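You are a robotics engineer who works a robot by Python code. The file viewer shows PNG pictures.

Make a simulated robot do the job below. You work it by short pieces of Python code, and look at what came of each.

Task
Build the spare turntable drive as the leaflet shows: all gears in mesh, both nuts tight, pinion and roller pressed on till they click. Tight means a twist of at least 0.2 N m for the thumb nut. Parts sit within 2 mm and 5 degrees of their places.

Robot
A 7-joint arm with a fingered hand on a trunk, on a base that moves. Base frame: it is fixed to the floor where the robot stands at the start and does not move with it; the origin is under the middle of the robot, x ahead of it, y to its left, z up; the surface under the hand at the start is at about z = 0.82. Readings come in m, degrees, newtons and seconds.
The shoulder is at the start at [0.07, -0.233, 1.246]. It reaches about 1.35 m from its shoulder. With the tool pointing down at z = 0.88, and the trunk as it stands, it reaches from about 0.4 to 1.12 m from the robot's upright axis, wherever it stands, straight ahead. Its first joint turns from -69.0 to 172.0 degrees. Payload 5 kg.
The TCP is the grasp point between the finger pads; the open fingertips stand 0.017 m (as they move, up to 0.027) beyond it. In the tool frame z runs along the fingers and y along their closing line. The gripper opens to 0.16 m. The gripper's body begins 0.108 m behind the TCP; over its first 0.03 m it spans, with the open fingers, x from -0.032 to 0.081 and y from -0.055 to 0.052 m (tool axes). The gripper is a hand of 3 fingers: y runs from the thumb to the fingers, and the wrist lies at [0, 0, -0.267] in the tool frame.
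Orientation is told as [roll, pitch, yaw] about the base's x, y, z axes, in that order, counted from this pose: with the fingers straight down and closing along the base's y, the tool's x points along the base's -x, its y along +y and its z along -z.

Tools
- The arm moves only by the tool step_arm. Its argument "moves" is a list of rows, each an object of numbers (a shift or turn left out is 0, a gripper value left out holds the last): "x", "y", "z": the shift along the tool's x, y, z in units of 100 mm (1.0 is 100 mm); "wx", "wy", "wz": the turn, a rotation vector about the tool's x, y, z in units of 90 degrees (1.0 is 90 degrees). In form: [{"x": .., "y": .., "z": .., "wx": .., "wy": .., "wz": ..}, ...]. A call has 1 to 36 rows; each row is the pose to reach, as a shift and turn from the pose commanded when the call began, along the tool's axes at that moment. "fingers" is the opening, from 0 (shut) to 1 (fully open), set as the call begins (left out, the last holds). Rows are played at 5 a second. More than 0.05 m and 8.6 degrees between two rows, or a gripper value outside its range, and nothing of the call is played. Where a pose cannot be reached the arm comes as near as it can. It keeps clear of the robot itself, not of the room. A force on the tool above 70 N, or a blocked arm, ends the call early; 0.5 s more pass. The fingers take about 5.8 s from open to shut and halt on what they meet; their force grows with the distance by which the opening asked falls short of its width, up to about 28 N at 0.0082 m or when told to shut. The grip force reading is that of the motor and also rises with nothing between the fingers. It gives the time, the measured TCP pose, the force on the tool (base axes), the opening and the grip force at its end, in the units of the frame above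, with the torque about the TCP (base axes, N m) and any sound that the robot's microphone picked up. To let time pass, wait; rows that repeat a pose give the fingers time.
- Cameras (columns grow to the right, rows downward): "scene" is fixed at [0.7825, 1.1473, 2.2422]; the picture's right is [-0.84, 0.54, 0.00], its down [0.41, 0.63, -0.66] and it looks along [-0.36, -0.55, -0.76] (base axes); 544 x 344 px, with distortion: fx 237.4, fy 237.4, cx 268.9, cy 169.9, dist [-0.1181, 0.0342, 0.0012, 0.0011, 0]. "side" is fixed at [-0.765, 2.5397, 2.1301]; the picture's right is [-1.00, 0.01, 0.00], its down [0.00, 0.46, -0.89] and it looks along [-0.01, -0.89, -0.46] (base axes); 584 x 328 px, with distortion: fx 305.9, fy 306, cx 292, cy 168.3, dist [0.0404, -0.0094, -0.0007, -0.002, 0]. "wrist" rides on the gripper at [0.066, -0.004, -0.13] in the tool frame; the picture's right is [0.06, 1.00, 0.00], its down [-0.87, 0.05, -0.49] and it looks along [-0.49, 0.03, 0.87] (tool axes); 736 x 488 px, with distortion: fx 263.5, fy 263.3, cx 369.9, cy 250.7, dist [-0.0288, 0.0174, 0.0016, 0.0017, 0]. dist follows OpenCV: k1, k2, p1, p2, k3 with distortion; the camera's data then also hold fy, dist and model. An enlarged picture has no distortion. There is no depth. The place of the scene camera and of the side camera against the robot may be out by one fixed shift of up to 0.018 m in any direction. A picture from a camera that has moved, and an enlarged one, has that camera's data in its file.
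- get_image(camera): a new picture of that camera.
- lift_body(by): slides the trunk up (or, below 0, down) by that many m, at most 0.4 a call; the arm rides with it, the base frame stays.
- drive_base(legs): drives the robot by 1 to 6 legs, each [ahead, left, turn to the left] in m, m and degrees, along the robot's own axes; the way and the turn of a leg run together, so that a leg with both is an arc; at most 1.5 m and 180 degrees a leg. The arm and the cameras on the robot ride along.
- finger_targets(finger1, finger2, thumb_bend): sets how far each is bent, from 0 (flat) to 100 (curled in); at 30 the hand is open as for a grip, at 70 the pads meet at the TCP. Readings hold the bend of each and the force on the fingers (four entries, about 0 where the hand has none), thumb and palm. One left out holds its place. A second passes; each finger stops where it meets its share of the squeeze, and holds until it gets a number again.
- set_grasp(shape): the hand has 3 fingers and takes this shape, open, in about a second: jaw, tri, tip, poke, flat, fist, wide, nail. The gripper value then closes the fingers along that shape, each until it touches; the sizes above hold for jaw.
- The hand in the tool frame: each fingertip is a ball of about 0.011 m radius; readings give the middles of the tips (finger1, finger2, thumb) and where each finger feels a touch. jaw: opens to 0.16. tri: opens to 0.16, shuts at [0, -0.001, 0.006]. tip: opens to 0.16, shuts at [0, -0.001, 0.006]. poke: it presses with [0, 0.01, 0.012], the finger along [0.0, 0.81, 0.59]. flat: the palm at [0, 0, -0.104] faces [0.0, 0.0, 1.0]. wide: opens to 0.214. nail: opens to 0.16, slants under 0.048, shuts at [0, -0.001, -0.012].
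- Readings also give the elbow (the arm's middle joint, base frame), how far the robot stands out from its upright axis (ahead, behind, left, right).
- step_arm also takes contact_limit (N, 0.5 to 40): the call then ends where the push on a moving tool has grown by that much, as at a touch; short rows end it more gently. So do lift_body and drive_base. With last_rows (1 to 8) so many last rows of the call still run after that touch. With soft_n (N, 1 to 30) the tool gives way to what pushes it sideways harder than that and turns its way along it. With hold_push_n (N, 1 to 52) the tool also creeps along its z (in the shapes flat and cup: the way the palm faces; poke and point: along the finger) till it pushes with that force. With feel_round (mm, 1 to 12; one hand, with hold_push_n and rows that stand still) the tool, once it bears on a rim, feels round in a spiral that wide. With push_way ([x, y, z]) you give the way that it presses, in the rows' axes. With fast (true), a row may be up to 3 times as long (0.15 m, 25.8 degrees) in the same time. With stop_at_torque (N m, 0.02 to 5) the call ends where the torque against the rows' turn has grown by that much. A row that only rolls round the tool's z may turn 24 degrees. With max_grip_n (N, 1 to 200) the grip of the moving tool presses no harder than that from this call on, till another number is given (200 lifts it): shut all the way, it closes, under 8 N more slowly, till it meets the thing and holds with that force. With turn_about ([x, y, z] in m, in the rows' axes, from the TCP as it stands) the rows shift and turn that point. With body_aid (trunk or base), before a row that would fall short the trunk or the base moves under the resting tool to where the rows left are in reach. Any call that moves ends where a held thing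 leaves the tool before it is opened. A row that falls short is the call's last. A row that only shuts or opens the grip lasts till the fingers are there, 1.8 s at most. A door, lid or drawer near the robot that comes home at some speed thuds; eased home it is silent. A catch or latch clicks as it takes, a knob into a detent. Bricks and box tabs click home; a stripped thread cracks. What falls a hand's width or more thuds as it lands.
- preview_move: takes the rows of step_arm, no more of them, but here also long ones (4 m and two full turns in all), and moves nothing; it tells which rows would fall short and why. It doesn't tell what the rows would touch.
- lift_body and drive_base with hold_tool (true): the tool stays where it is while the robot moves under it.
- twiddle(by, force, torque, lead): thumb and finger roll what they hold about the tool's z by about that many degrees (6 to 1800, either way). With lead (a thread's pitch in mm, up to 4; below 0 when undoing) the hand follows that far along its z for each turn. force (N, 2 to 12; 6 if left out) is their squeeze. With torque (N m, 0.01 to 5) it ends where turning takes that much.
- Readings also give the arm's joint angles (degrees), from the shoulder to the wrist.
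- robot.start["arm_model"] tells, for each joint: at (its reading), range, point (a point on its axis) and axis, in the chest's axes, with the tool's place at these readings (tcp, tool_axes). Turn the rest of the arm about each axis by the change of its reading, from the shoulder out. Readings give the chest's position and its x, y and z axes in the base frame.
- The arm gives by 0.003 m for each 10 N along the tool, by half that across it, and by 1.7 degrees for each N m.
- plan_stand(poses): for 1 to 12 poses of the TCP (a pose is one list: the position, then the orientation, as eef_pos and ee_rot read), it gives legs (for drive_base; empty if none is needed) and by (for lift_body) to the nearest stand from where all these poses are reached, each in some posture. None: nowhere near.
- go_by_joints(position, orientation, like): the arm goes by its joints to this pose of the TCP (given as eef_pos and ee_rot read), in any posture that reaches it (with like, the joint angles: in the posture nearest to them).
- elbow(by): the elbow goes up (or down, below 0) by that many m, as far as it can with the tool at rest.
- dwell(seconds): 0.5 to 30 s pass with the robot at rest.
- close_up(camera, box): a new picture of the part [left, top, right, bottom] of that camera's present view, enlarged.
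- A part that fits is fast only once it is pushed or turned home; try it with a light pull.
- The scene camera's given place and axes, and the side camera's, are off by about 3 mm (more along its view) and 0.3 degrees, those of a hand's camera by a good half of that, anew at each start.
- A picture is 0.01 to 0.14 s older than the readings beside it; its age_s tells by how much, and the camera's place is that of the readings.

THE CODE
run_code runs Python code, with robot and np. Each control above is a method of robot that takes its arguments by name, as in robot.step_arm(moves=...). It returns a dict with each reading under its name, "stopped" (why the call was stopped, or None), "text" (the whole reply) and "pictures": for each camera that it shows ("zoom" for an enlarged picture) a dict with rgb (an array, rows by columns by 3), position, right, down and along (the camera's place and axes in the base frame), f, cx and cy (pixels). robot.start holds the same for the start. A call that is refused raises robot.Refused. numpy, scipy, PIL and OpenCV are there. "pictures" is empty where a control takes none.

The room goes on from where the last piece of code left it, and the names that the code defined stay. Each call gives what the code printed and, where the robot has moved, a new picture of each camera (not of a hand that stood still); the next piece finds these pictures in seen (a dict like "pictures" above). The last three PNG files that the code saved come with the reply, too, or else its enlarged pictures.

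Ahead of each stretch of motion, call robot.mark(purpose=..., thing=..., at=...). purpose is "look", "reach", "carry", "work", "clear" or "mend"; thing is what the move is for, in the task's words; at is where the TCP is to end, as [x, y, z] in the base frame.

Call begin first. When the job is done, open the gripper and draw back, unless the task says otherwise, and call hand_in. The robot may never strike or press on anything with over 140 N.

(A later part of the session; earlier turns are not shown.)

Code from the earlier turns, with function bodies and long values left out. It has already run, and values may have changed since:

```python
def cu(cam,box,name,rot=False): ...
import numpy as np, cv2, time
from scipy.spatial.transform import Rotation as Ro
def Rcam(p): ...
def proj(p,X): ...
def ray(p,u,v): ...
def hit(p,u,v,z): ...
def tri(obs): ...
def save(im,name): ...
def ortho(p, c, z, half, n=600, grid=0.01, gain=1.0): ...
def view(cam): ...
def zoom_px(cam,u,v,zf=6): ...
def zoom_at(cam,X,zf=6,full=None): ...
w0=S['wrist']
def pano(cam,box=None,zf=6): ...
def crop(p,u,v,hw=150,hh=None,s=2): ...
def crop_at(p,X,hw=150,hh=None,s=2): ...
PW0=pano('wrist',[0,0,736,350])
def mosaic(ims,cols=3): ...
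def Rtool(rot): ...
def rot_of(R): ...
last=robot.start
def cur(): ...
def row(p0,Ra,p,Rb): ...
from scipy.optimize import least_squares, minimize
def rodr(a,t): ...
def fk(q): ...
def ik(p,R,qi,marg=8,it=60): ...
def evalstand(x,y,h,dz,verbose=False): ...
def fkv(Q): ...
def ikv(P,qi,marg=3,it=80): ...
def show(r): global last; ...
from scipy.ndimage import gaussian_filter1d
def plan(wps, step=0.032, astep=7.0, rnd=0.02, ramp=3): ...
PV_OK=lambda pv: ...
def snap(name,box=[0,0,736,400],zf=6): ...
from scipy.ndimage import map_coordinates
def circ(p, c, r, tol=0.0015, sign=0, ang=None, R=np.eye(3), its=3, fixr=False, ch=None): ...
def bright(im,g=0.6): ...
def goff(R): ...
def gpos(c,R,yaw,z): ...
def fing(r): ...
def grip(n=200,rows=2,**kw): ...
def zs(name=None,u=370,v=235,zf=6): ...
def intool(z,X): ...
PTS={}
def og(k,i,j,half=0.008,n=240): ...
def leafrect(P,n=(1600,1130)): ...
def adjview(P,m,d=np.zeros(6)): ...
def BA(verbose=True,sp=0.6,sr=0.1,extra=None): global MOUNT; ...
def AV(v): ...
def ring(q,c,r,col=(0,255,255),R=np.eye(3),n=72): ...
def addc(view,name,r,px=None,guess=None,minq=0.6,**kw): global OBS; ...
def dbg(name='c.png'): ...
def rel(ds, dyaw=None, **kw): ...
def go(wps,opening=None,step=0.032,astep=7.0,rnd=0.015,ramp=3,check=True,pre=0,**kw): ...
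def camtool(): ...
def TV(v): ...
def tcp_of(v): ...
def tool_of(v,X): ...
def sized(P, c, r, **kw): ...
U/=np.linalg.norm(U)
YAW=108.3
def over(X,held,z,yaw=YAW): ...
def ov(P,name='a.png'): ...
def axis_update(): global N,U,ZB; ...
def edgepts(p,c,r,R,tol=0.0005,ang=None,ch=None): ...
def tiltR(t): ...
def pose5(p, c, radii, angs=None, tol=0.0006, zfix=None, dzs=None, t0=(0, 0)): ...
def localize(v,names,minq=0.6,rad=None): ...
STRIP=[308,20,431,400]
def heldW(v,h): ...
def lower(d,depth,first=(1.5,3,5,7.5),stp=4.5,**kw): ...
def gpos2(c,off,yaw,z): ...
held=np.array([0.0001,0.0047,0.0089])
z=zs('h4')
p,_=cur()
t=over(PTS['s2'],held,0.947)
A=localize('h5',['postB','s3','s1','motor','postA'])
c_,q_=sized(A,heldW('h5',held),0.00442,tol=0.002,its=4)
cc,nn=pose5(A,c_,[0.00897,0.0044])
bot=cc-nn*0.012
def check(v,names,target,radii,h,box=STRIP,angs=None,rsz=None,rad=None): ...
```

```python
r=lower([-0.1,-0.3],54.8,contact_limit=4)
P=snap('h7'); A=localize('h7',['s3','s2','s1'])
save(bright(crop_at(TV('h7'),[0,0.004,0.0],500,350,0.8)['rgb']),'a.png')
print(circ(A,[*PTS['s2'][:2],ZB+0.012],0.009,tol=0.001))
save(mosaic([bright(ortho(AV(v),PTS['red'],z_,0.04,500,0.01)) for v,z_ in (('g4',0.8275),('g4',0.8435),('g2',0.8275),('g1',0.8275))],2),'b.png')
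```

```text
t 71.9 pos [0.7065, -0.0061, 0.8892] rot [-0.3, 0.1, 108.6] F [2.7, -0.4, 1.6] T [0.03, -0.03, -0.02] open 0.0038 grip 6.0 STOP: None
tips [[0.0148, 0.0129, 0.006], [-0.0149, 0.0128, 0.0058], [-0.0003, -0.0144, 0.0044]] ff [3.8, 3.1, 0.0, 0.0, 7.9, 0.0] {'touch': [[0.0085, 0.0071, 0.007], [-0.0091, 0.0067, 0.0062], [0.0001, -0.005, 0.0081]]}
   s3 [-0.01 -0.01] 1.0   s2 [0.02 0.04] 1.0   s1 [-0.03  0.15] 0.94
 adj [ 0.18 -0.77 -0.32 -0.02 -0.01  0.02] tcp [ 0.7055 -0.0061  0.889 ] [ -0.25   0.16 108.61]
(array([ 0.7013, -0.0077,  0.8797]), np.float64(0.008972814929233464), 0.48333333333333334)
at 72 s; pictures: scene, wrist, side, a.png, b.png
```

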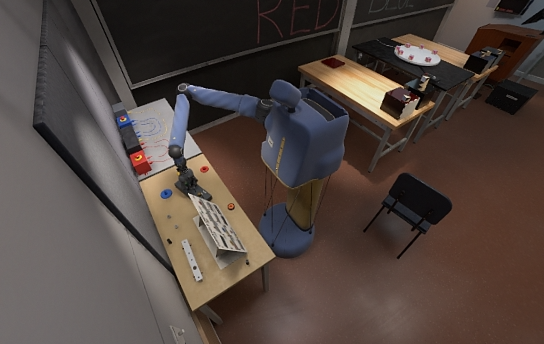

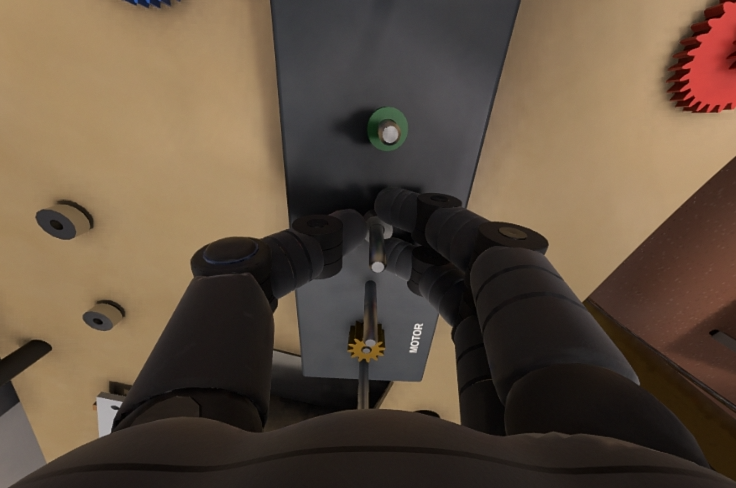

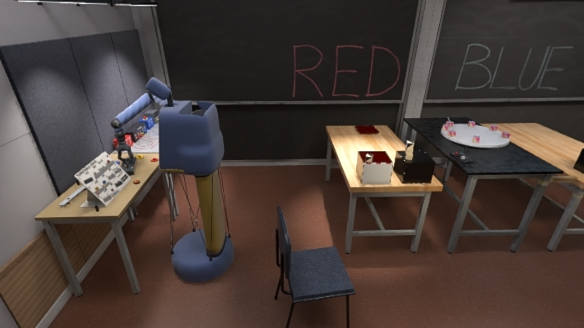

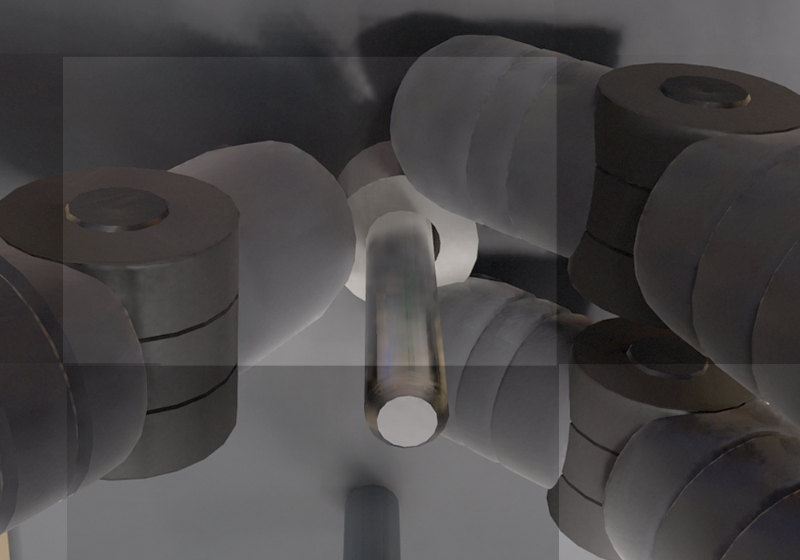

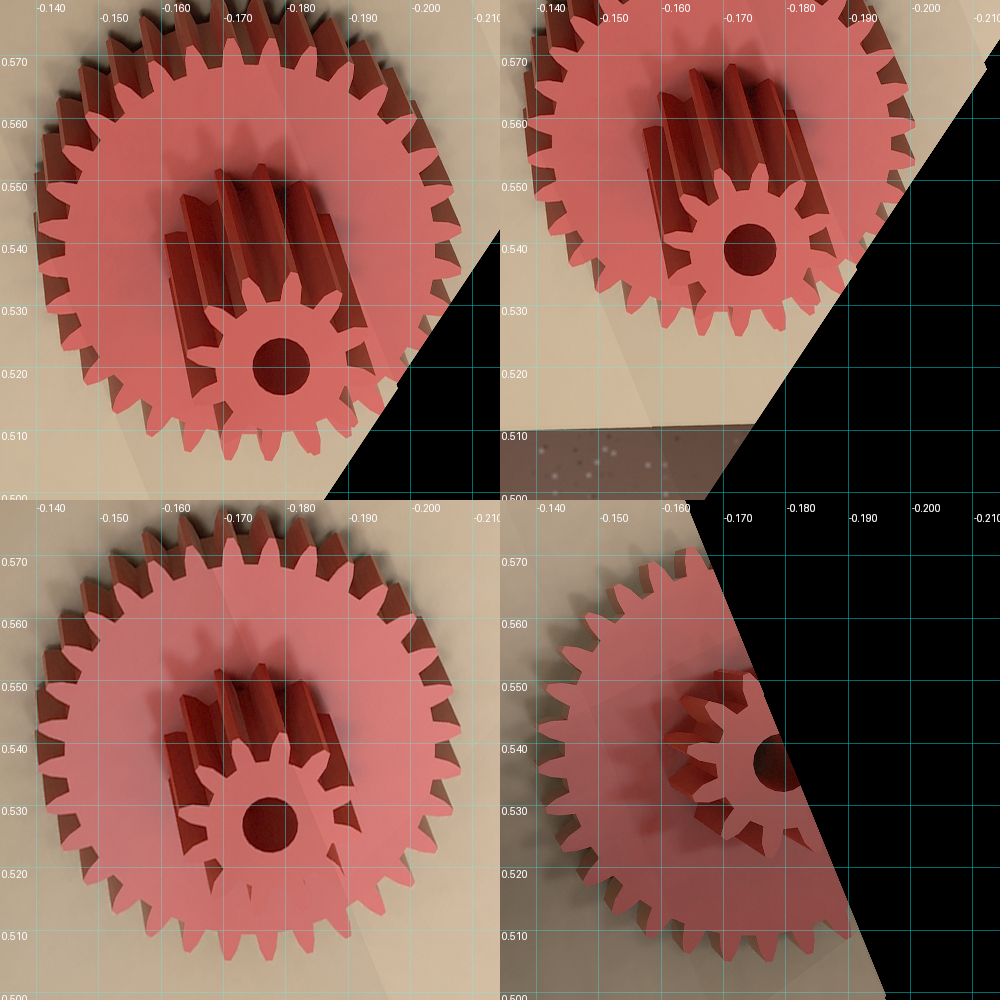

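```python
def gear_model(Nt,prof):
    # points and normals in the gear's plane (m); prof=(tip,root offsets, half-widths at -1.5,0,+1.1 mm)
    rp=Nt*1.0; P=[];Nn=[]
    for k in range(Nt):
        a=2*np.pi*k/Nt; e=np.array([np.cos(a),np.sin(a)]); t=np.array([-e[1],e[0]])
        P.append(e*(rp+prof[0])); Nn.append(e)
        b=a+np.pi/Nt; g=np.array([np.cos(b),np.sin(b)]); P.append(g*(rp+prof[1])); Nn.append(g)
        for dr,w in zip((-1.5,-0.3,1.0),prof[2:]):
            for s in (-1,1): P.append(e*(rp+dr)+s*w*t); Nn.append(s*t)
    return np.c_[np.array(P)/1000,np.zeros(len(P))],np.c_[np.array(Nn),np.zeros(len(P))]
PROF={}
def gearfit(p,c,Nt,free='xy',phase=None,t0=(0,0),learn=False,sect=None,draw=True,search=1.5):
    c=np.array(c,float); rp=Nt/1000; prof=np.array(PROF.get(Nt,[1.8,-2.5,1.5,1.45,0.9])); t=np.array(t0,float); o=p['position']
    uv0=proj(p,c); m=int(np.abs(proj(p,c+np.array([[1,0,0],[0,-1,0],[0,1,0],[-1,0,0],[.7,.7,0],[-.7,.7,0],[.7,-.7,0],[-.7,-.7,0]])*(rp+0.007))-uv0).max())+8
    q=crop(p,round(uv0[0]),round(uv0[1]),m,m,1); im=cv2.GaussianBlur(q['rgb'].astype(np.float32),(0,0),0.9)
    def samp(X):
        uv=proj(q,X.reshape(-1,3)); return np.stack([map_coordinates(im[:,:,k],[uv[:,1],uv[:,0]],order=1) for k in range(3)],-1).reshape(*X.shape[:-1],3)
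    def RR(t,ph): return tiltR(t)@Ro.from_euler('z',ph,degrees=True).as_matrix()
    M,Nn=gear_model(Nt,prof)
    def keep(ph):
        if sect is None: return np.ones(len(M),bool)
        a=np.degrees(np.arctan2(M[:,1],M[:,0]))+ph; return (a-sect[0])%360<(sect[1]-sect[0])%360
    best=(-1,)
    for ph in (np.arange(0,1,1/16)*360/Nt if phase is None else [phase]):
        R=RR(t,ph); kp=keep(ph)
        for dx in np.arange(-search,search+.01,0.5):
            for dy in np.arange(-search,search+.01,0.5):
                X=c+np.array([dx,dy,0])/1000+M[kp]@R.T; n=Nn[kp]@R.T*0.0004
                sc=np.minimum(np.linalg.norm(samp(X-n)-samp(X+n),axis=1),40).mean()
                if sc>best[0]: best=(sc,ph,dx,dy)
    _,ph,dx,dy=best; c=c+np.array([dx,dy,0])/1000; z0=c[2]; kp=keep(ph); prof0=prof.copy()
    for it,tol in enumerate((0.0007,0.0005,0.0004,0.0003)):
        M,Nn=gear_model(Nt,prof); R=RR(t,ph); ss=np.linspace(-tol,tol,41)
        X=(c+M@R.T)[:,None]+(Nn@R.T)[:,None]*ss[None,:,None]; g=np.linalg.norm(gaussian_filter1d(samp(X),2,axis=1,order=1,mode='nearest'),axis=2)
        k=g[:,2:-2].argmax(1)+2; E=X[np.arange(len(M)),k]-o; gm=g.max(1); ok=kp&(gm>0.2*np.percentile(gm[kp],75))
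        def res(x):
            R=RR(x[3:5],x[5]); cc=x[:3]/1000; n=R[:,2]; Y=(o+E*(((cc-o)@n)/(E@n))[:,None]-cc)@R; M2,N2=gear_model(Nt,x[6:]) if learn else (M,Nn)
            e=((Y-M2)*N2).sum(1)[ok]*1000/0.07; e=np.sign(e)*np.sqrt(np.log1p(e*e))
            return np.r_[e,(x[2]-z0*1000)*(0.1 if 'z' in free else 300),(x[3:5]-t0)*(0.1 if 't' in free else 300),(x[6:]-prof0)*(0.1 if learn else 300)]
        f=least_squares(res,np.r_[c*1000,t,ph,prof]); c=f.x[:3]/1000; t=f.x[3:5]; ph=f.x[5]; prof=f.x[6:]
    if learn: PROF[Nt]=prof
    print('gear',Nt,(c*1000).round(2),'tilt',t.round(2),'phase',round(ph%(360/Nt),2),'in',(np.abs(f.fun[:-8])<1.2).sum(),'/',len(M),prof.round(2) if learn else '')
    if draw:
        s=500/(2*m); Q=crop(q,m,m,m,m,s); Q['rgb']=bright(Q['rgb'])
        for u,v in proj(Q,c+M@RR(t,ph).T): cv2.circle(Q['rgb'],(int(u*16),int(v*16)),14,(0,255,255),-1,cv2.LINE_AA,4)
        GD.append(Q['rgb'])
    return c,tiltR(t)[:,2],ph%(360/Nt)
GD=[]
def gd(name='b.png'): save(mosaic(GD,min(3,len(GD))),name); GD.clear()
def mesh_turn(ph1,N1,ph2,N2):
    thU=np.degrees(np.arctan2(U[1],U[0])); a=(thU-ph1)*N1/360; b=(thU+180-ph2)*N2/360
    return ((a+b-0.5+0.5)%1-0.5)*360/N2
gearfit(AV('w3'),PTS['pinion'],12,learn=True)
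cp,_,php=gearfit(AV('h7'),PTS['motor']-[0,0,0.001],12,free='xyz')
gearfit(AV('h6'),PTS['motor']-[0,0,0.001],12,free='xyz')
cr,_,phr=gearfit(AV('g2'),PTS['red']-[0,0,0.016],32,learn=True)
gearfit(AV('g4'),PTS['red']-[0,0,0.016],32,free='xyzt')
_,_,phr12=gearfit(AV('g4'),PTS['red'],12)
print(mesh_turn(php,12,phr,32)); gd()
```

```text
gear 12 [529.1  440.86 835.39] tilt [-0.  0.] phase 8.69 in 96 / 96 [ 1.96 -2.42  1.43  1.36  0.93]
gear 12 [672.6   80.38 886.98] tilt [-0. -0.] phase 27.83 in 82 / 96 
gear 12 [672.57  80.46 887.09] tilt [-0. -0.] phase 27.74 in 96 / 96 
gear 32 [ 539.05 -174.15  827.51] tilt [ 0. -0.] phase 5.28 in 250 / 256 [ 2.02 -2.36  1.63  1.42  0.96]
gear 32 [ 539.08 -174.2   827.51] tilt [-0.   -0.05] phase 5.29 in 230 / 256 
gear 12 [ 538.98 -174.19  843.51] tilt [-0. -0.] phase 22.11 in 73 / 96 
3.86988296981586
at 72 s; pictures: b.png
```

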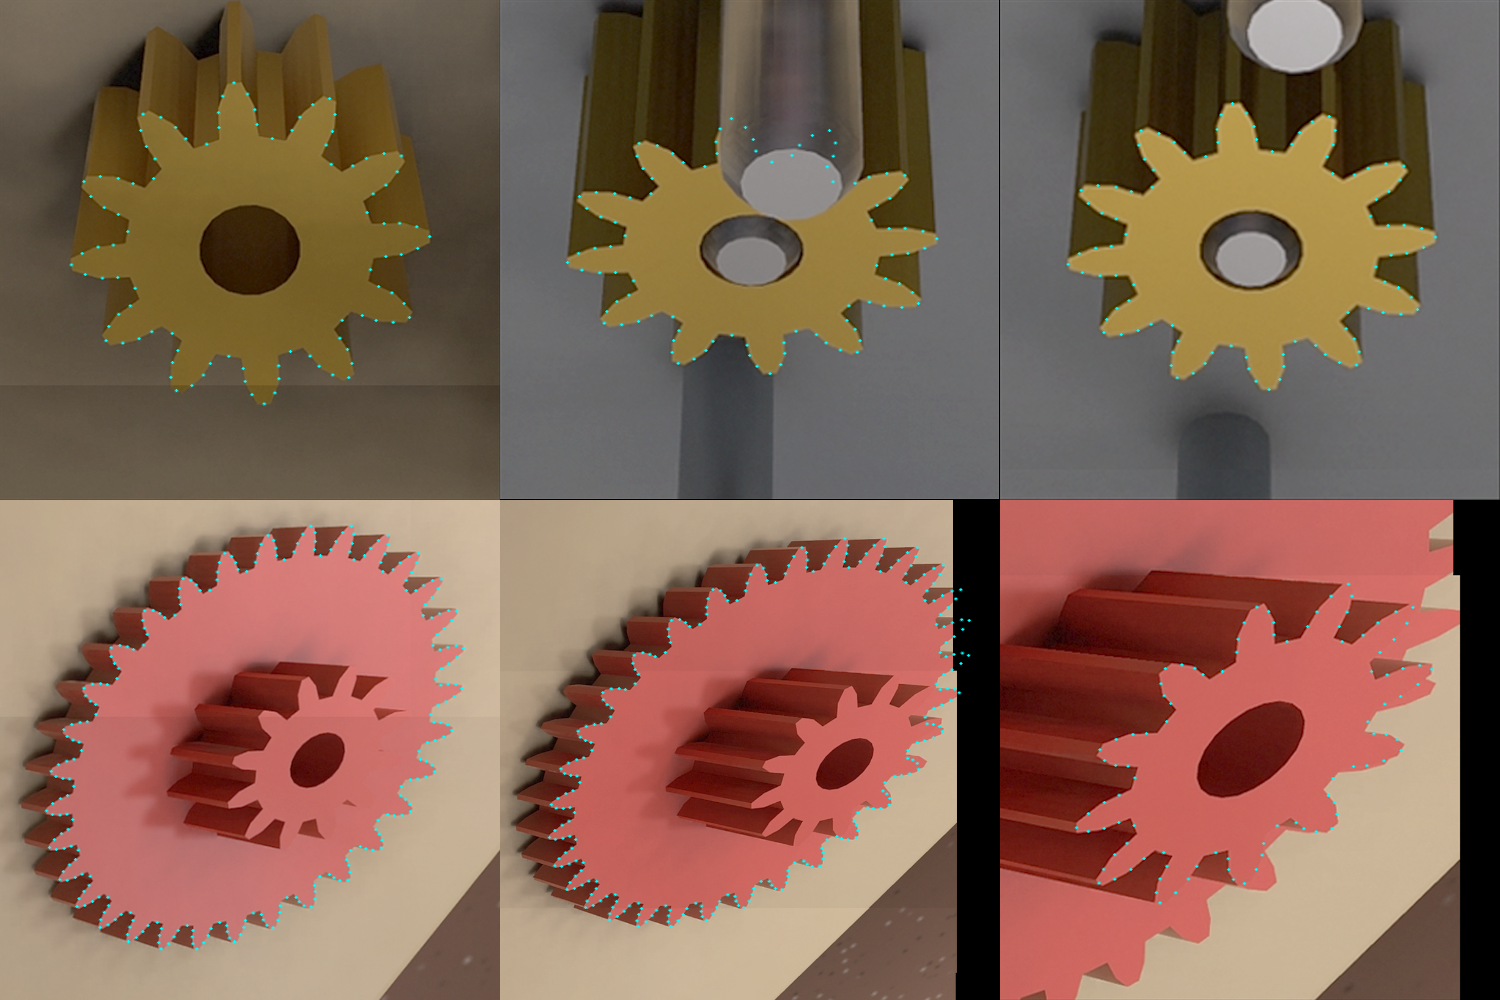

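```python
robot.mark(purpose='clear',thing='white spacer',at=[0.706,-0.006,0.96])
r=rel([[0.3,0,0.8]],opening=0.042)
g=gpos2(PTS['red'],(0.0005,0.003),112.1,0.8495)
robot.mark(purpose='reach',thing='red gear',at=g.tolist())
p,_=cur()
r=go([([p[0],p[1],0.975],YAW),([g[0]+0.02,g[1]+0.02,0.955],112.1),([g[0],g[1],0.91],112.1),([g[0],g[1],0.875],112.1)],pre=1 if last['opening']<0.02 else 0)
BOX=[280,130,470,300]
P=snap('r1',BOX); A=AV('r1')
c,n,ph=gearfit(A,PTS['red']-[0,0,0.016],32,free='xyz',search=2.5); c2,_,ph2=gearfit(A,c+[0,0,0.016],12); print(tool_of('r1',c2),rot_of(tcp_of('r1')[1])); gd()
```

```text
t 73.3 pos [0.7055, -0.0052, 0.8894] rot [-0.3, 0.1, 108.6] F [-0.3, 0.3, -0.3] T [0.0, 0.03, 0.0] open 0.0405 grip 0.1 STOP: None
tips [[0.0153, 0.0309, 0.0072], [-0.0147, 0.0305, 0.0062], [-0.0001, -0.0326, 0.0045]] ff [0.0, 0.1, 0.0, 0.1, 0.0, 0.0] {}
t 76.6 pos [0.5408, -0.1734, 0.8754] rot [0.2, -0.1, 112.3] F [0.8, -0.2, -0.1] T [-0.01, -0.01, 0.02] open 0.0406 grip 0.1 STOP: None
tips [[0.015, 0.0314, 0.0065], [-0.0152, 0.0312, 0.0058], [-0.0001, -0.0326, 0.0045]] ff [0.1, 0.0, 0.0, 0.0, 0.0, 0.0] {}
gear 32 [ 539.45 -172.57  827.25] tilt [-0. -0.] phase 5.28 in 212 / 256 
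gear 12 [ 539.43 -172.57  843.25] tilt [0. 0.] phase 22.17 in 65 / 96 
[-0.0009  0.0016  0.0318] [  0.1957  -0.0806 112.2404]
at 77 s; pictures: scene, wrist, side, b.png
```

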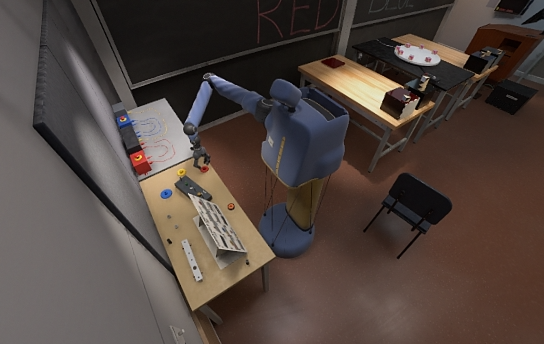

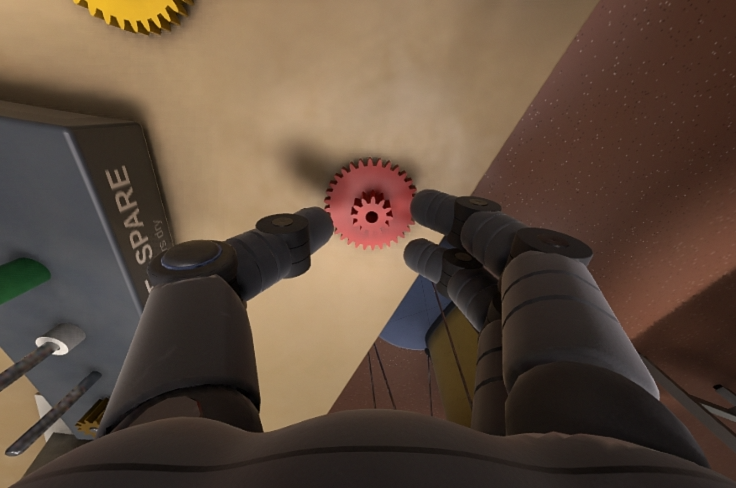

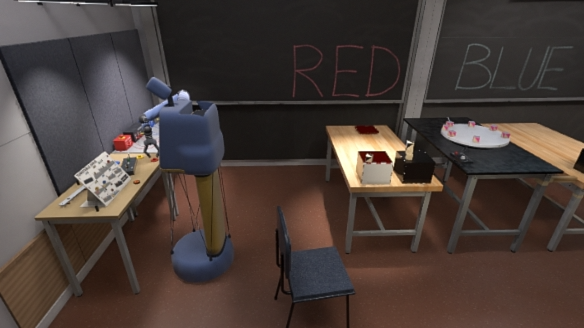

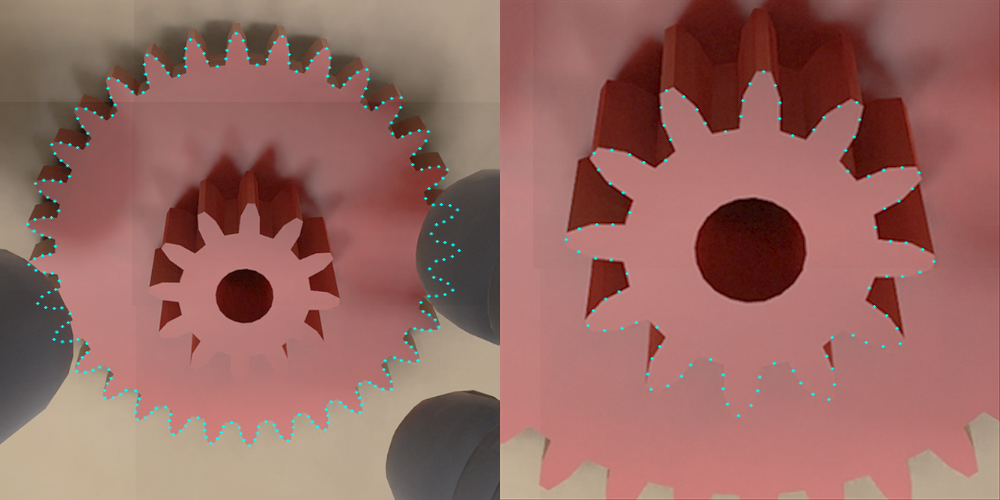

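```python
def approach(v,X,want,step=0.014,**kw):
    p_,R_=tcp_of(v); d=R_@(tool_of(v,X)-np.array(want)/1000); p,_=cur(); print('shift',d*1000)
    return go([(p+d,None)],step=step,check=False,**kw)
r=approach('r1',c2,[0.3,3.2,6.2])
r=grip(12,4)
P=snap('r2',BOX); A=AV('r2')
c,n,ph=gearfit(A,c,32,free='xyzt',search=3); c2=c+n*0.016; held=tool_of('r2',c2); print(held,rot_of(tcp_of('r2')[1]),mesh_turn(php,12,ph,32)); gd()
```

```text
shift [  0.9243   1.6681 -25.5544]
t 77.6 pos [0.5431, -0.1722, 0.8509] rot [0.3, -0.1, 112.3] F [0.0, 0.0, -0.7] T [-0.05, 0.03, 0.02] open 0.0406 grip 0.2 STOP: None
tips [[0.015, 0.0314, 0.0065], [-0.0152, 0.0312, 0.0058], [-0.0001, -0.0326, 0.0045]] ff [0.0, 0.0, 0.1, 0.0, 0.0, 0.0] {}
t 79.6 pos [0.5433, -0.1725, 0.8506] rot [0.2, -0.1, 112.3] F [-0.8, 0.1, -0.2] T [0.0, 0.02, 0.01] open 0.0183 grip 12.0 STOP: None
tips [[0.0155, 0.0205, 0.0055], [-0.0144, 0.0202, 0.0069], [0.0003, -0.0184, 0.0043]] ff [5.4, 5.9, 0.1, 0.1, 11.1, 0.0] {'mean force': [0.08, 0.0, 0.05], 'touch': [[0.0088, 0.0155, 0.0059], [-0.0097, 0.014, 0.0057], [0.0002, -0.0092, 0.0049]]}
gear 32 [ 538.21 -172.98  828.3 ] tilt [ 0.36 -0.81] phase 4.88 in 134 / 256 
[0.0008 0.0056 0.0055] [  0.1945  -0.1758 112.1675] 4.2735975310555805
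at 80 s; pictures: scene, wrist, side, b.png
```

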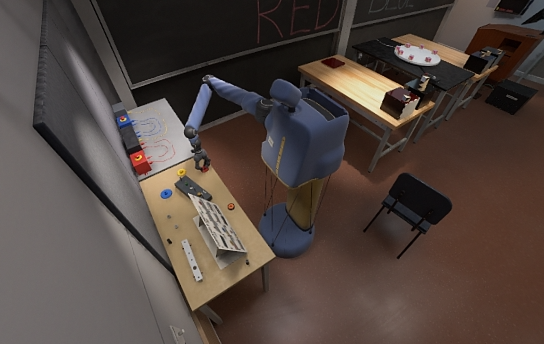

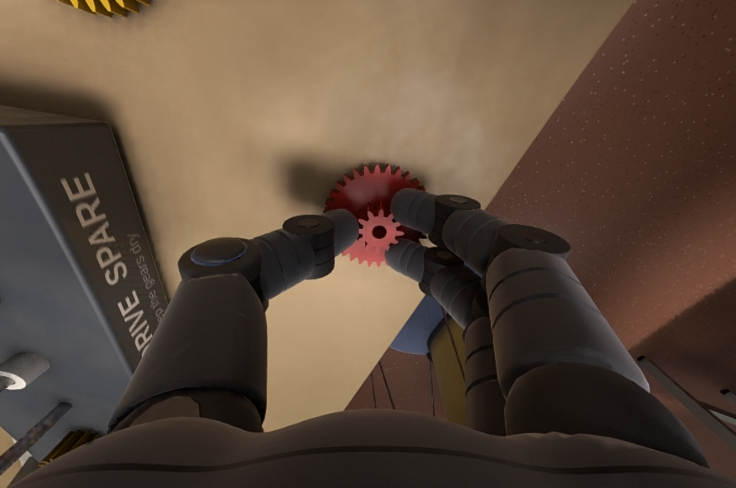

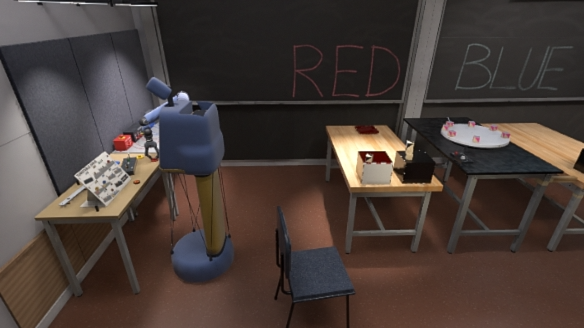

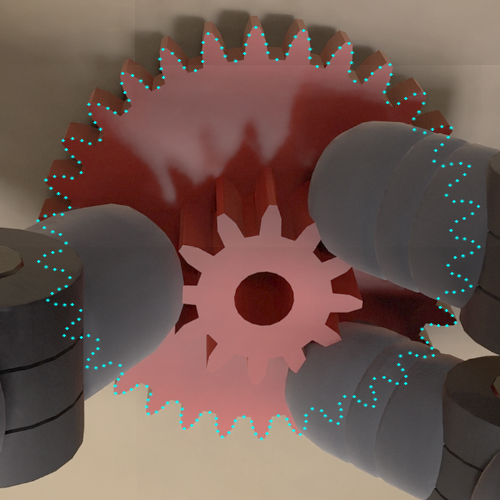

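```python
yw=105.1; t=over(PTS['s1'],held,0.959,yw)
robot.mark(purpose='carry',thing='red gear',at=[t[0],t[1],0.90])
p,_=cur()
r=go([(p+[0,0,0.07],None),([0.60,-0.07,0.98],None),([t[0]-0.003,t[1]-0.003,0.99],yw),(t,yw)],ramp=4,rnd=0.012)
def gcheck(v,names,target,Nt,mate,hub=0.016,box=[280,20,470,400],rad=None):
    P=snap(v,box); A=localize(v,names,rad=rad)
    c,n,ph=gearfit(A,heldW(v,held+[0,0,hub]),Nt,free='xyzt',search=1.5); T=PTS[target]
    print('in tool',tool_of(v,c+n*hub),'top off',((T-c-n*hub)*1000).round(2),'bottom off',((T-c+n*0.01)*1000).round(2),'turn',round(mesh_turn(mate,12,ph,Nt),2))
    return c,n,ph
c,n,ph=gcheck('r3',['s3','s2','motor','postA'],'s1',32,php); gd()
```

```text
t 83.0 pos [0.692, 0.0395, 0.9593] rot [0.0, 0.1, 105.2] F [-0.1, -0.3, -0.8] T [-0.03, -0.02, 0.0] open 0.0181 grip 11.6 STOP: None
tips [[0.0155, 0.0205, 0.0055], [-0.0144, 0.0202, 0.0069], [0.0003, -0.0184, 0.0043]] ff [5.6, 5.8, 0.1, 0.0, 10.8, 0.1] {'touch': [[0.0092, 0.0152, 0.0056], [-0.0101, 0.0142, 0.0058], [0.0002, -0.0084, 0.0056]]}
   s3 [ 0.01 -0.2 ] 0.28   s2 [-0.01 -0.01] 0.84   motor [-0.21 -0.66] 0.41   postA [0.01 0.02] 0.95
 adj [ 0.2   0.43 -0.37  0.   -0.01  0.02] tcp [0.692  0.0406 0.9597] [  0.02  -0.02 105.05]
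gear 32 [687.11  38.43 938.28] tilt [ 0.24 -1.02] phase 9.02 in 134 / 256 
in tool [0.0008 0.0056 0.0054] top off [ -0.38   0.1  -34.65] bottom off [-0.84 -0.01 -8.65] turn 0.13
at 83 s; pictures: scene, wrist, side, b.png
```

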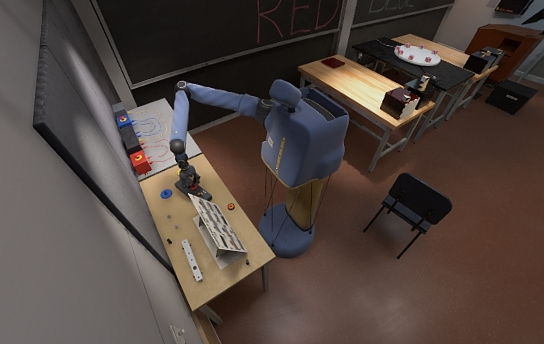

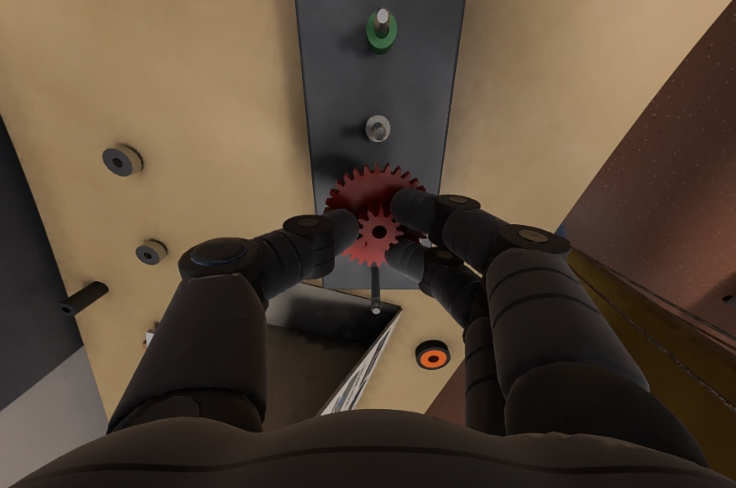

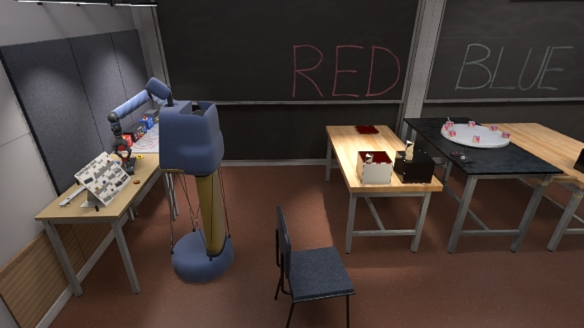

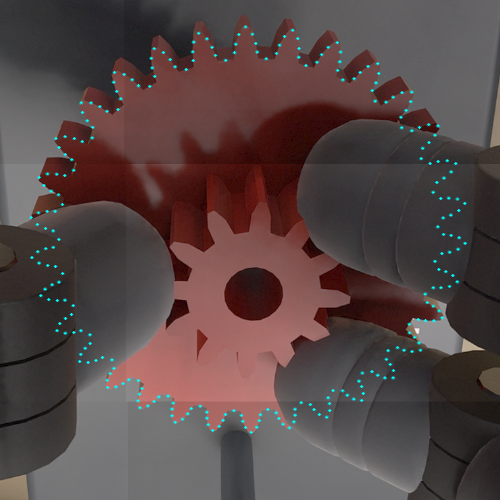

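```python
r=lower([-0.6,0],39,first=(2,5,7.5,9.5,11.5,14),contact_limit=5)
c,n,ph=gcheck('r4',['s2','s1','postA'],'s1',32,php); gd()
```

```text
t 85.7 pos [0.6901, 0.0424, 0.9205] rot [-0.1, 0.1, 105.2] F [-0.3, -4.6, 1.4] T [-0.02, 0.04, 0.03] open 0.018 grip 11.7 STOP: None
tips [[0.0153, 0.0203, 0.006], [-0.0144, 0.0202, 0.0069], [0.0003, -0.0184, 0.0043]] ff [8.0, 5.4, 0.0, 0.0, 11.0, 0.0] {'touch': [[0.0092, 0.0144, 0.0056], [-0.0102, 0.0141, 0.0057], [0.0005, -0.01, 0.0048]]}
   s2 [-0.02 -0.  ] 0.97   s1 [0.01 0.01] 1.0   postA [0.03 0.01] 0.97
 adj [-0.27 -0.74  0.17 -0.    0.    0.06] tcp [0.6916 0.0415 0.9203] [  0.02   0.12 105.1 ]
gear 32 [686.7   38.65 899.16] tilt [-0.4  -0.78] phase 8.35 in 132 / 256 
in tool [0.0012 0.0057 0.0052] top off [-0.04 -0.3   4.47] bottom off [-0.39 -0.12 30.47] turn 0.8
at 86 s; pictures: scene, wrist, side, b.png
```

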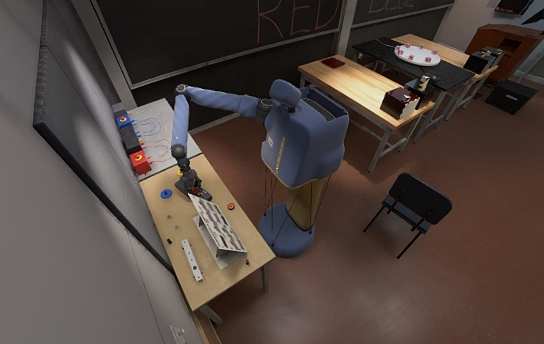

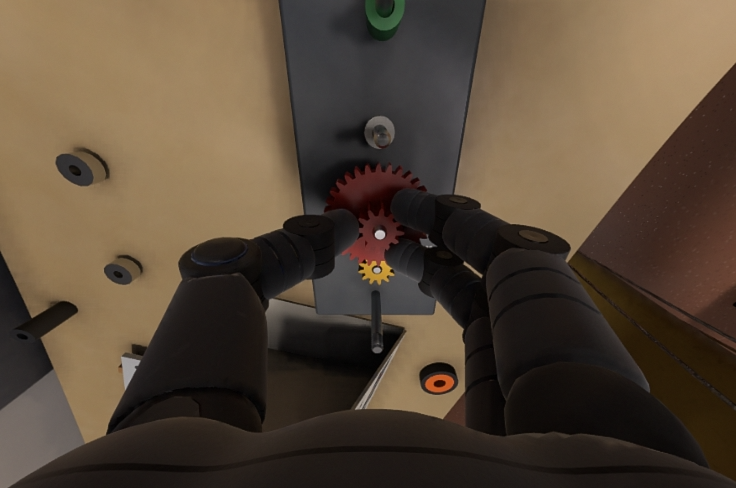

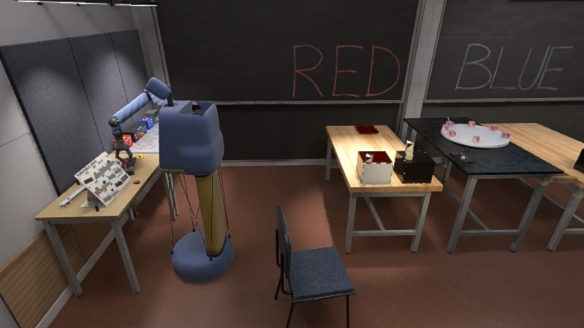

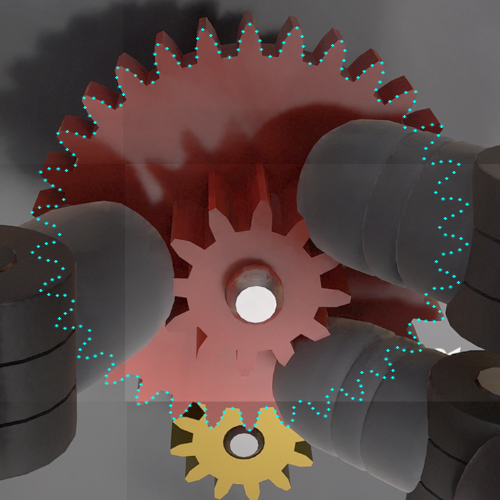

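```python
zz=[0.5,1.5,3,5,8,12,16,19,21.3]
r=rel([[0,-1.0,-z] for z in zz],dyaw=[0.4]*len(zz),contact_limit=7)
c,n,ph=gcheck('r5',['s2','s1','postA'],'s1',32,php); gd()
```

```text
t 87.8 pos [0.6911, 0.0424, 0.899] rot [-0.1, 0.0, 105.2] F [2.6, -1.0, 0.1] T [0.01, 0.0, 0.01] open 0.0175 grip 11.9 STOP: None
tips [[0.0153, 0.0208, 0.0053], [-0.0144, 0.0202, 0.0069], [0.0003, -0.0184, 0.0043]] ff [6.3, 5.8, 0.1, 0.0, 12.3, 0.0] {'touch': [[0.0093, 0.0153, 0.0064], [-0.0104, 0.0139, 0.0058], [-0.0001, -0.0099, 0.0053]]}
   s2 [-0.01 -0.01] 0.88   s1 [ 0.02 -0.  ] 0.99   postA [ 0.03 -0.02] 0.95
 adj [-0.64 -0.29  0.37  0.01  0.01  0.06] tcp [0.6909 0.0407 0.8992] [ -0.06   0.06 105.07]
gear 32 [686.29  38.42 877.92] tilt [ 0.02 -0.69] phase 8.92 in 142 / 256 
in tool [0.001  0.0053 0.0053] top off [ 0.35  0.05 25.71] bottom off [ 0.04  0.04 51.71] turn 0.23
at 88 s; pictures: scene, wrist, side, b.png
```

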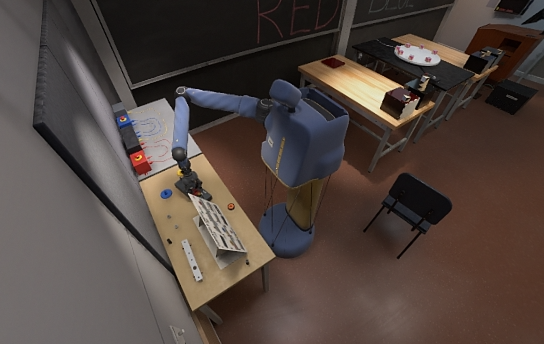

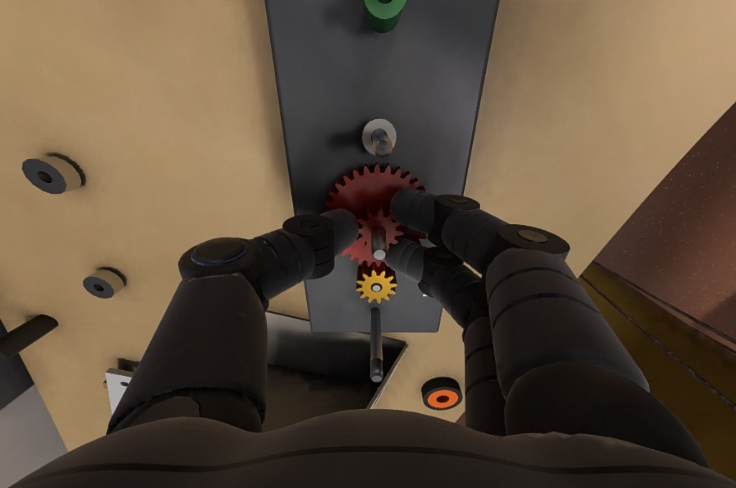

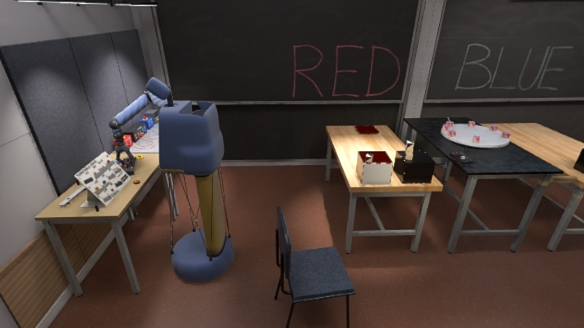

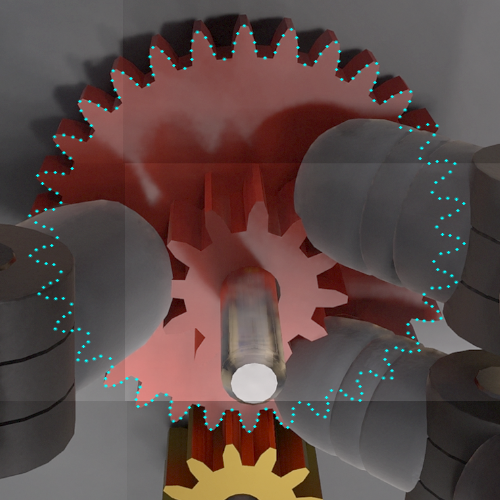

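```python
robot.mark(purpose='clear',thing='red gear',at=[0.691,0.042,0.97])
r=rel([[0.5,-0.2,0]],opening=0.042)
P=snap('r6',[280,20,470,400]); A=localize('r6',['s2','s1','postA'])
c,n,ph=gearfit(A,[*PTS['s1'][:2],ZB+0.010],32,free='xyzt'); _,_,phr12=gearfit(A,c+n*0.016,12); _,_,php=gearfit(A,cp,12)
print(mesh_turn(php,12,ph,32))
PTS['yellow']=circ(AV('w1'),hit(AV('w0'),*proj(PW0,hit(w0,36,185,0.845)),0.8435),0.0042,tol=0.003,its=5)[0]; print(PTS['yellow'])
PROF[36]=PROF[32]; PROF[42]=PROF[32]
_,_,phy=gearfit(AV('w1'),PTS['yellow']-[0,0,0.016],36); _,_,phy12=gearfit(AV('w1'),PTS['yellow'],12); print(mesh_turn(phr12,12,phy,36)); gd()
```

```text
t 89.4 pos [0.6912, 0.042, 0.8985] rot [-0.1, 0.0, 105.2] F [-0.5, 0.3, 0.4] T [-0.01, 0.0, 0.01] open 0.0444 grip 0.1 STOP: None
tips [[0.0147, 0.0331, 0.0066], [-0.0153, 0.0328, 0.0063], [0.0002, -0.0325, 0.0047]] ff [0.4, 0.1, 0.1, 0.1, 0.0, 0.1] {'touch': [[0.0108, 0.0319, 0.0175], None, None]}
   s2 [-0.02 -0.01] 0.91   s1 [0.02 0.01] 1.0   postA [ 0.03 -0.  ] 0.96
 adj [-0.57 -0.25  0.21  0.01  0.01  0.07] tcp [0.691  0.0404 0.8987] [ -0.05   0.05 105.08]
gear 32 [686.39  38.47 877.87] tilt [ 0.18 -0.47] phase 9.05 in 169 / 256 
gear 12 [686.25  38.43 893.87] tilt [-0. -0.] phase 14.83 in 68 / 96 
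gear 12 [672.57  80.6  886.98] tilt [-0. -0.] phase 27.78 in 96 / 96 
0.11424539297466785
[ 0.7049 -0.2362  0.8435]
gear 36 [ 705.18 -235.84  827.5 ] tilt [ 0. -0.] phase 9.77 in 63 / 288 
gear 12 [ 703.68 -235.98  843.5 ] tilt [-0. -0.] phase 26.42 in 22 / 96 
4.7355472203580895
at 89 s; pictures: scene, wrist, side, b.png
```

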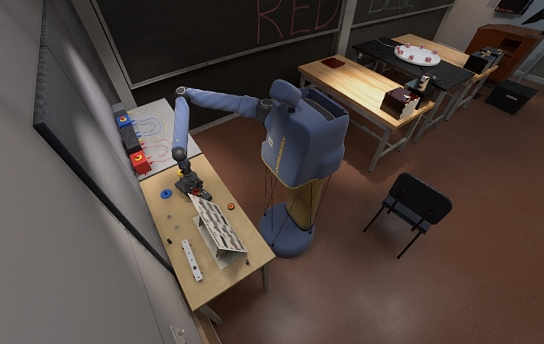

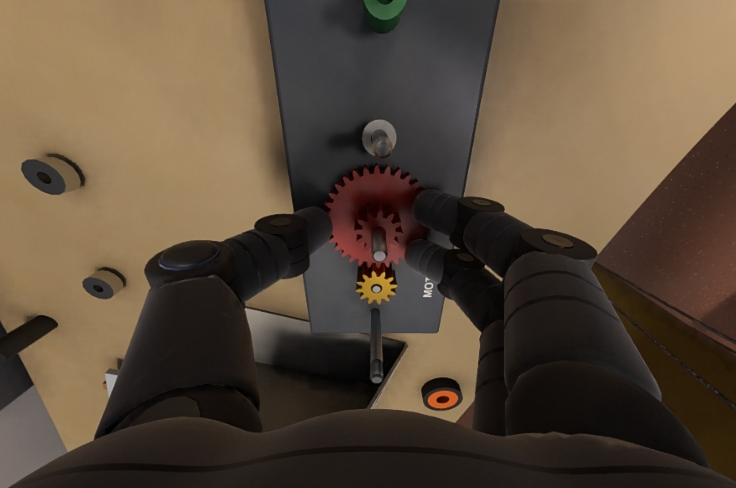

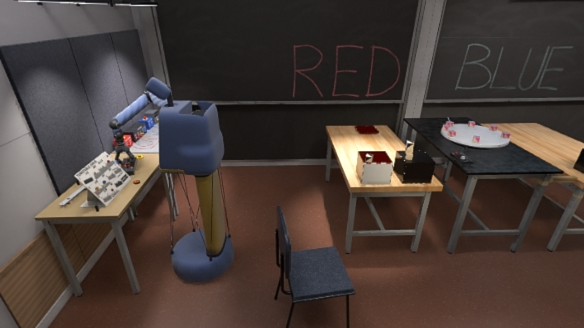

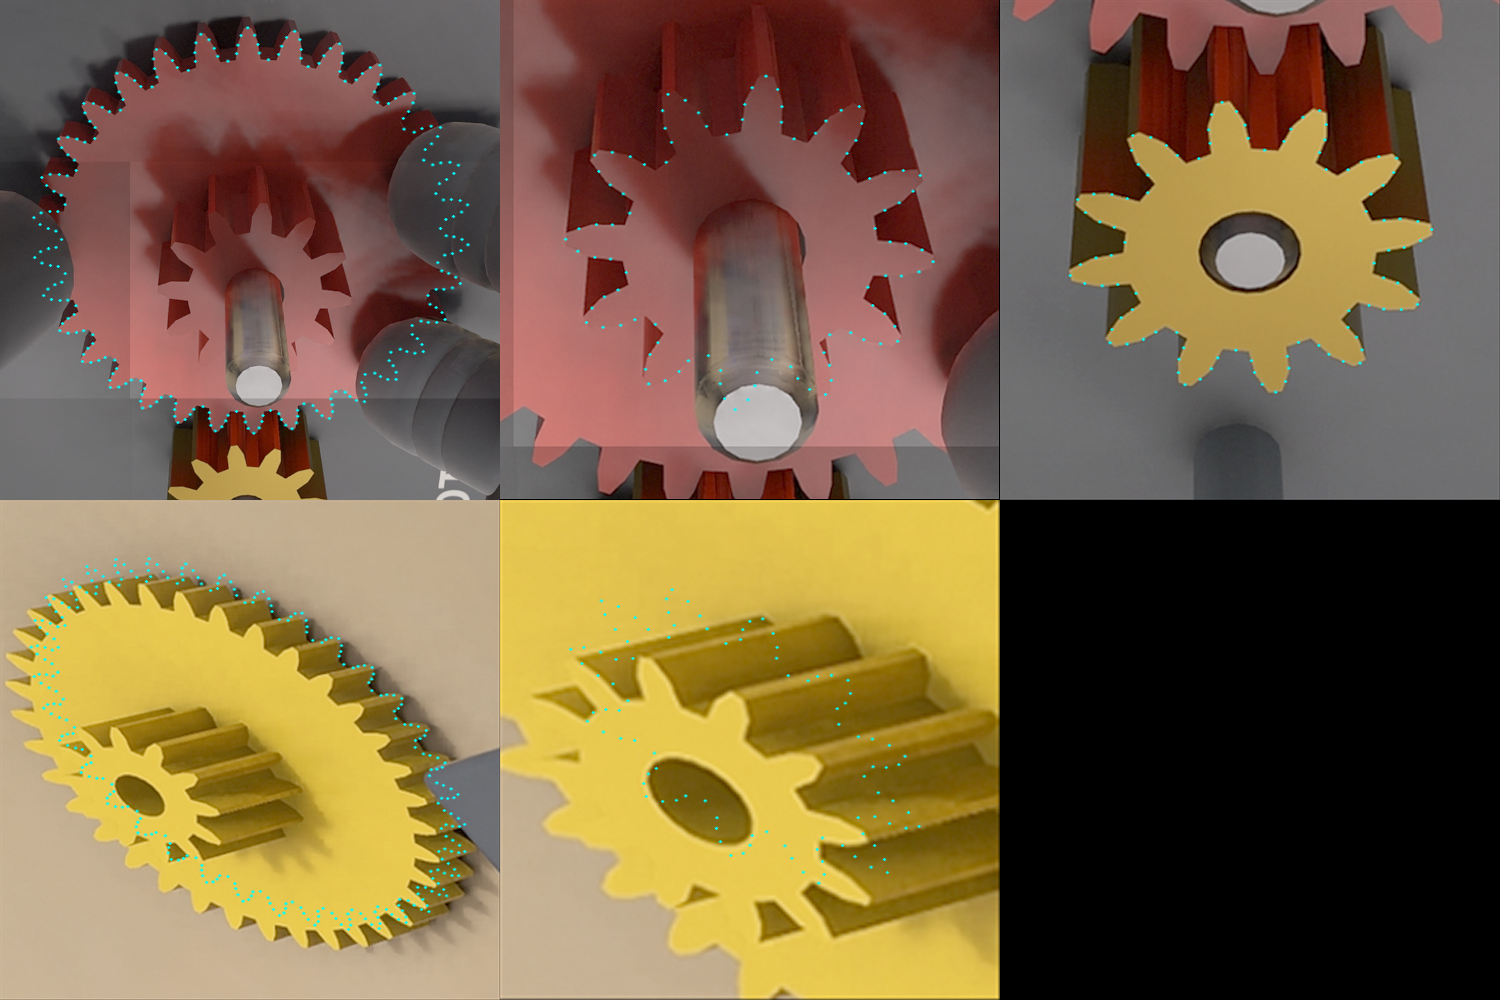

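```python
A=AV('w1')
best=max([circ(A,[0.711+a/1000,-0.244+b/1000,0.8435],0.0042,tol=0.001,fixr=True) for a in range(-4,5,2) for b in range(-4,5,2)],key=lambda x:x[2]); print(best)
PTS['yellow']=best[0]
_,_,phy=gearfit(A,PTS['yellow']-[0,0,0.016],36); _,_,phy12=gearfit(A,PTS['yellow'],12); print(mesh_turn(phr12,12,phy,36))
yp=90+phy12+(30 if phy12<3.3 else 0); print(yp)
assert best[2]>0.8
g=gpos2(PTS['yellow'],(0.0005,0.004),yp,0.8495)
robot.mark(purpose='reach',thing='yellow gear',at=g.tolist())
p,_=cur()
r=go([([p[0],p[1],0.98],None),([g[0],g[1]+0.03,0.97],yp),([g[0],g[1],0.925],yp),([g[0],g[1],0.875],yp)],ramp=4)
P=snap('y1',BOX); A=AV('y1')
c,n,ph=gearfit(A,PTS['yellow']-[0,0,0.016],36,free='xyz',search=3); c2,_,ph2=gearfit(A,c+[0,0,0.016],12); print(tool_of('y1',c2),rot_of(tcp_of('y1')[1])); gd()
```

```text
(array([ 0.7101, -0.2437,  0.8435]), 0.0042, 0.9583333333333334)
gear 36 [ 710.15 -243.67  827.5 ] tilt [-0. -0.] phase 4.35 in 227 / 288 
gear 12 [ 710.17 -243.69  843.5 ] tilt [-0.  0.] phase 19.54 in 53 / 96 
0.15575335855409378
109.53699552471038
t 93.2 pos [0.7153, -0.244, 0.8746] rot [0.1, 0.1, 109.6] F [0.7, -0.2, -0.6] T [0.01, 0.0, -0.01] open 0.0435 grip 0.0 STOP: None
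tips [[0.0152, 0.032, 0.0064], [-0.0153, 0.0328, 0.0063], [0.0002, -0.0325, 0.0047]] ff [0.0, 0.0, 0.1, 0.0, 0.0, 0.0] {}
gear 36 [ 710.57 -242.79  827.4 ] tilt [-0. -0.] phase 4.47 in 229 / 288 
gear 12 [ 710.53 -242.78  843.4 ] tilt [0. 0.] phase 19.53 in 66 / 96 
[-0.0028  0.0045  0.032 ] [  0.0813   0.223  109.6315]
at 93 s; pictures: scene, wrist, side, b.png
```

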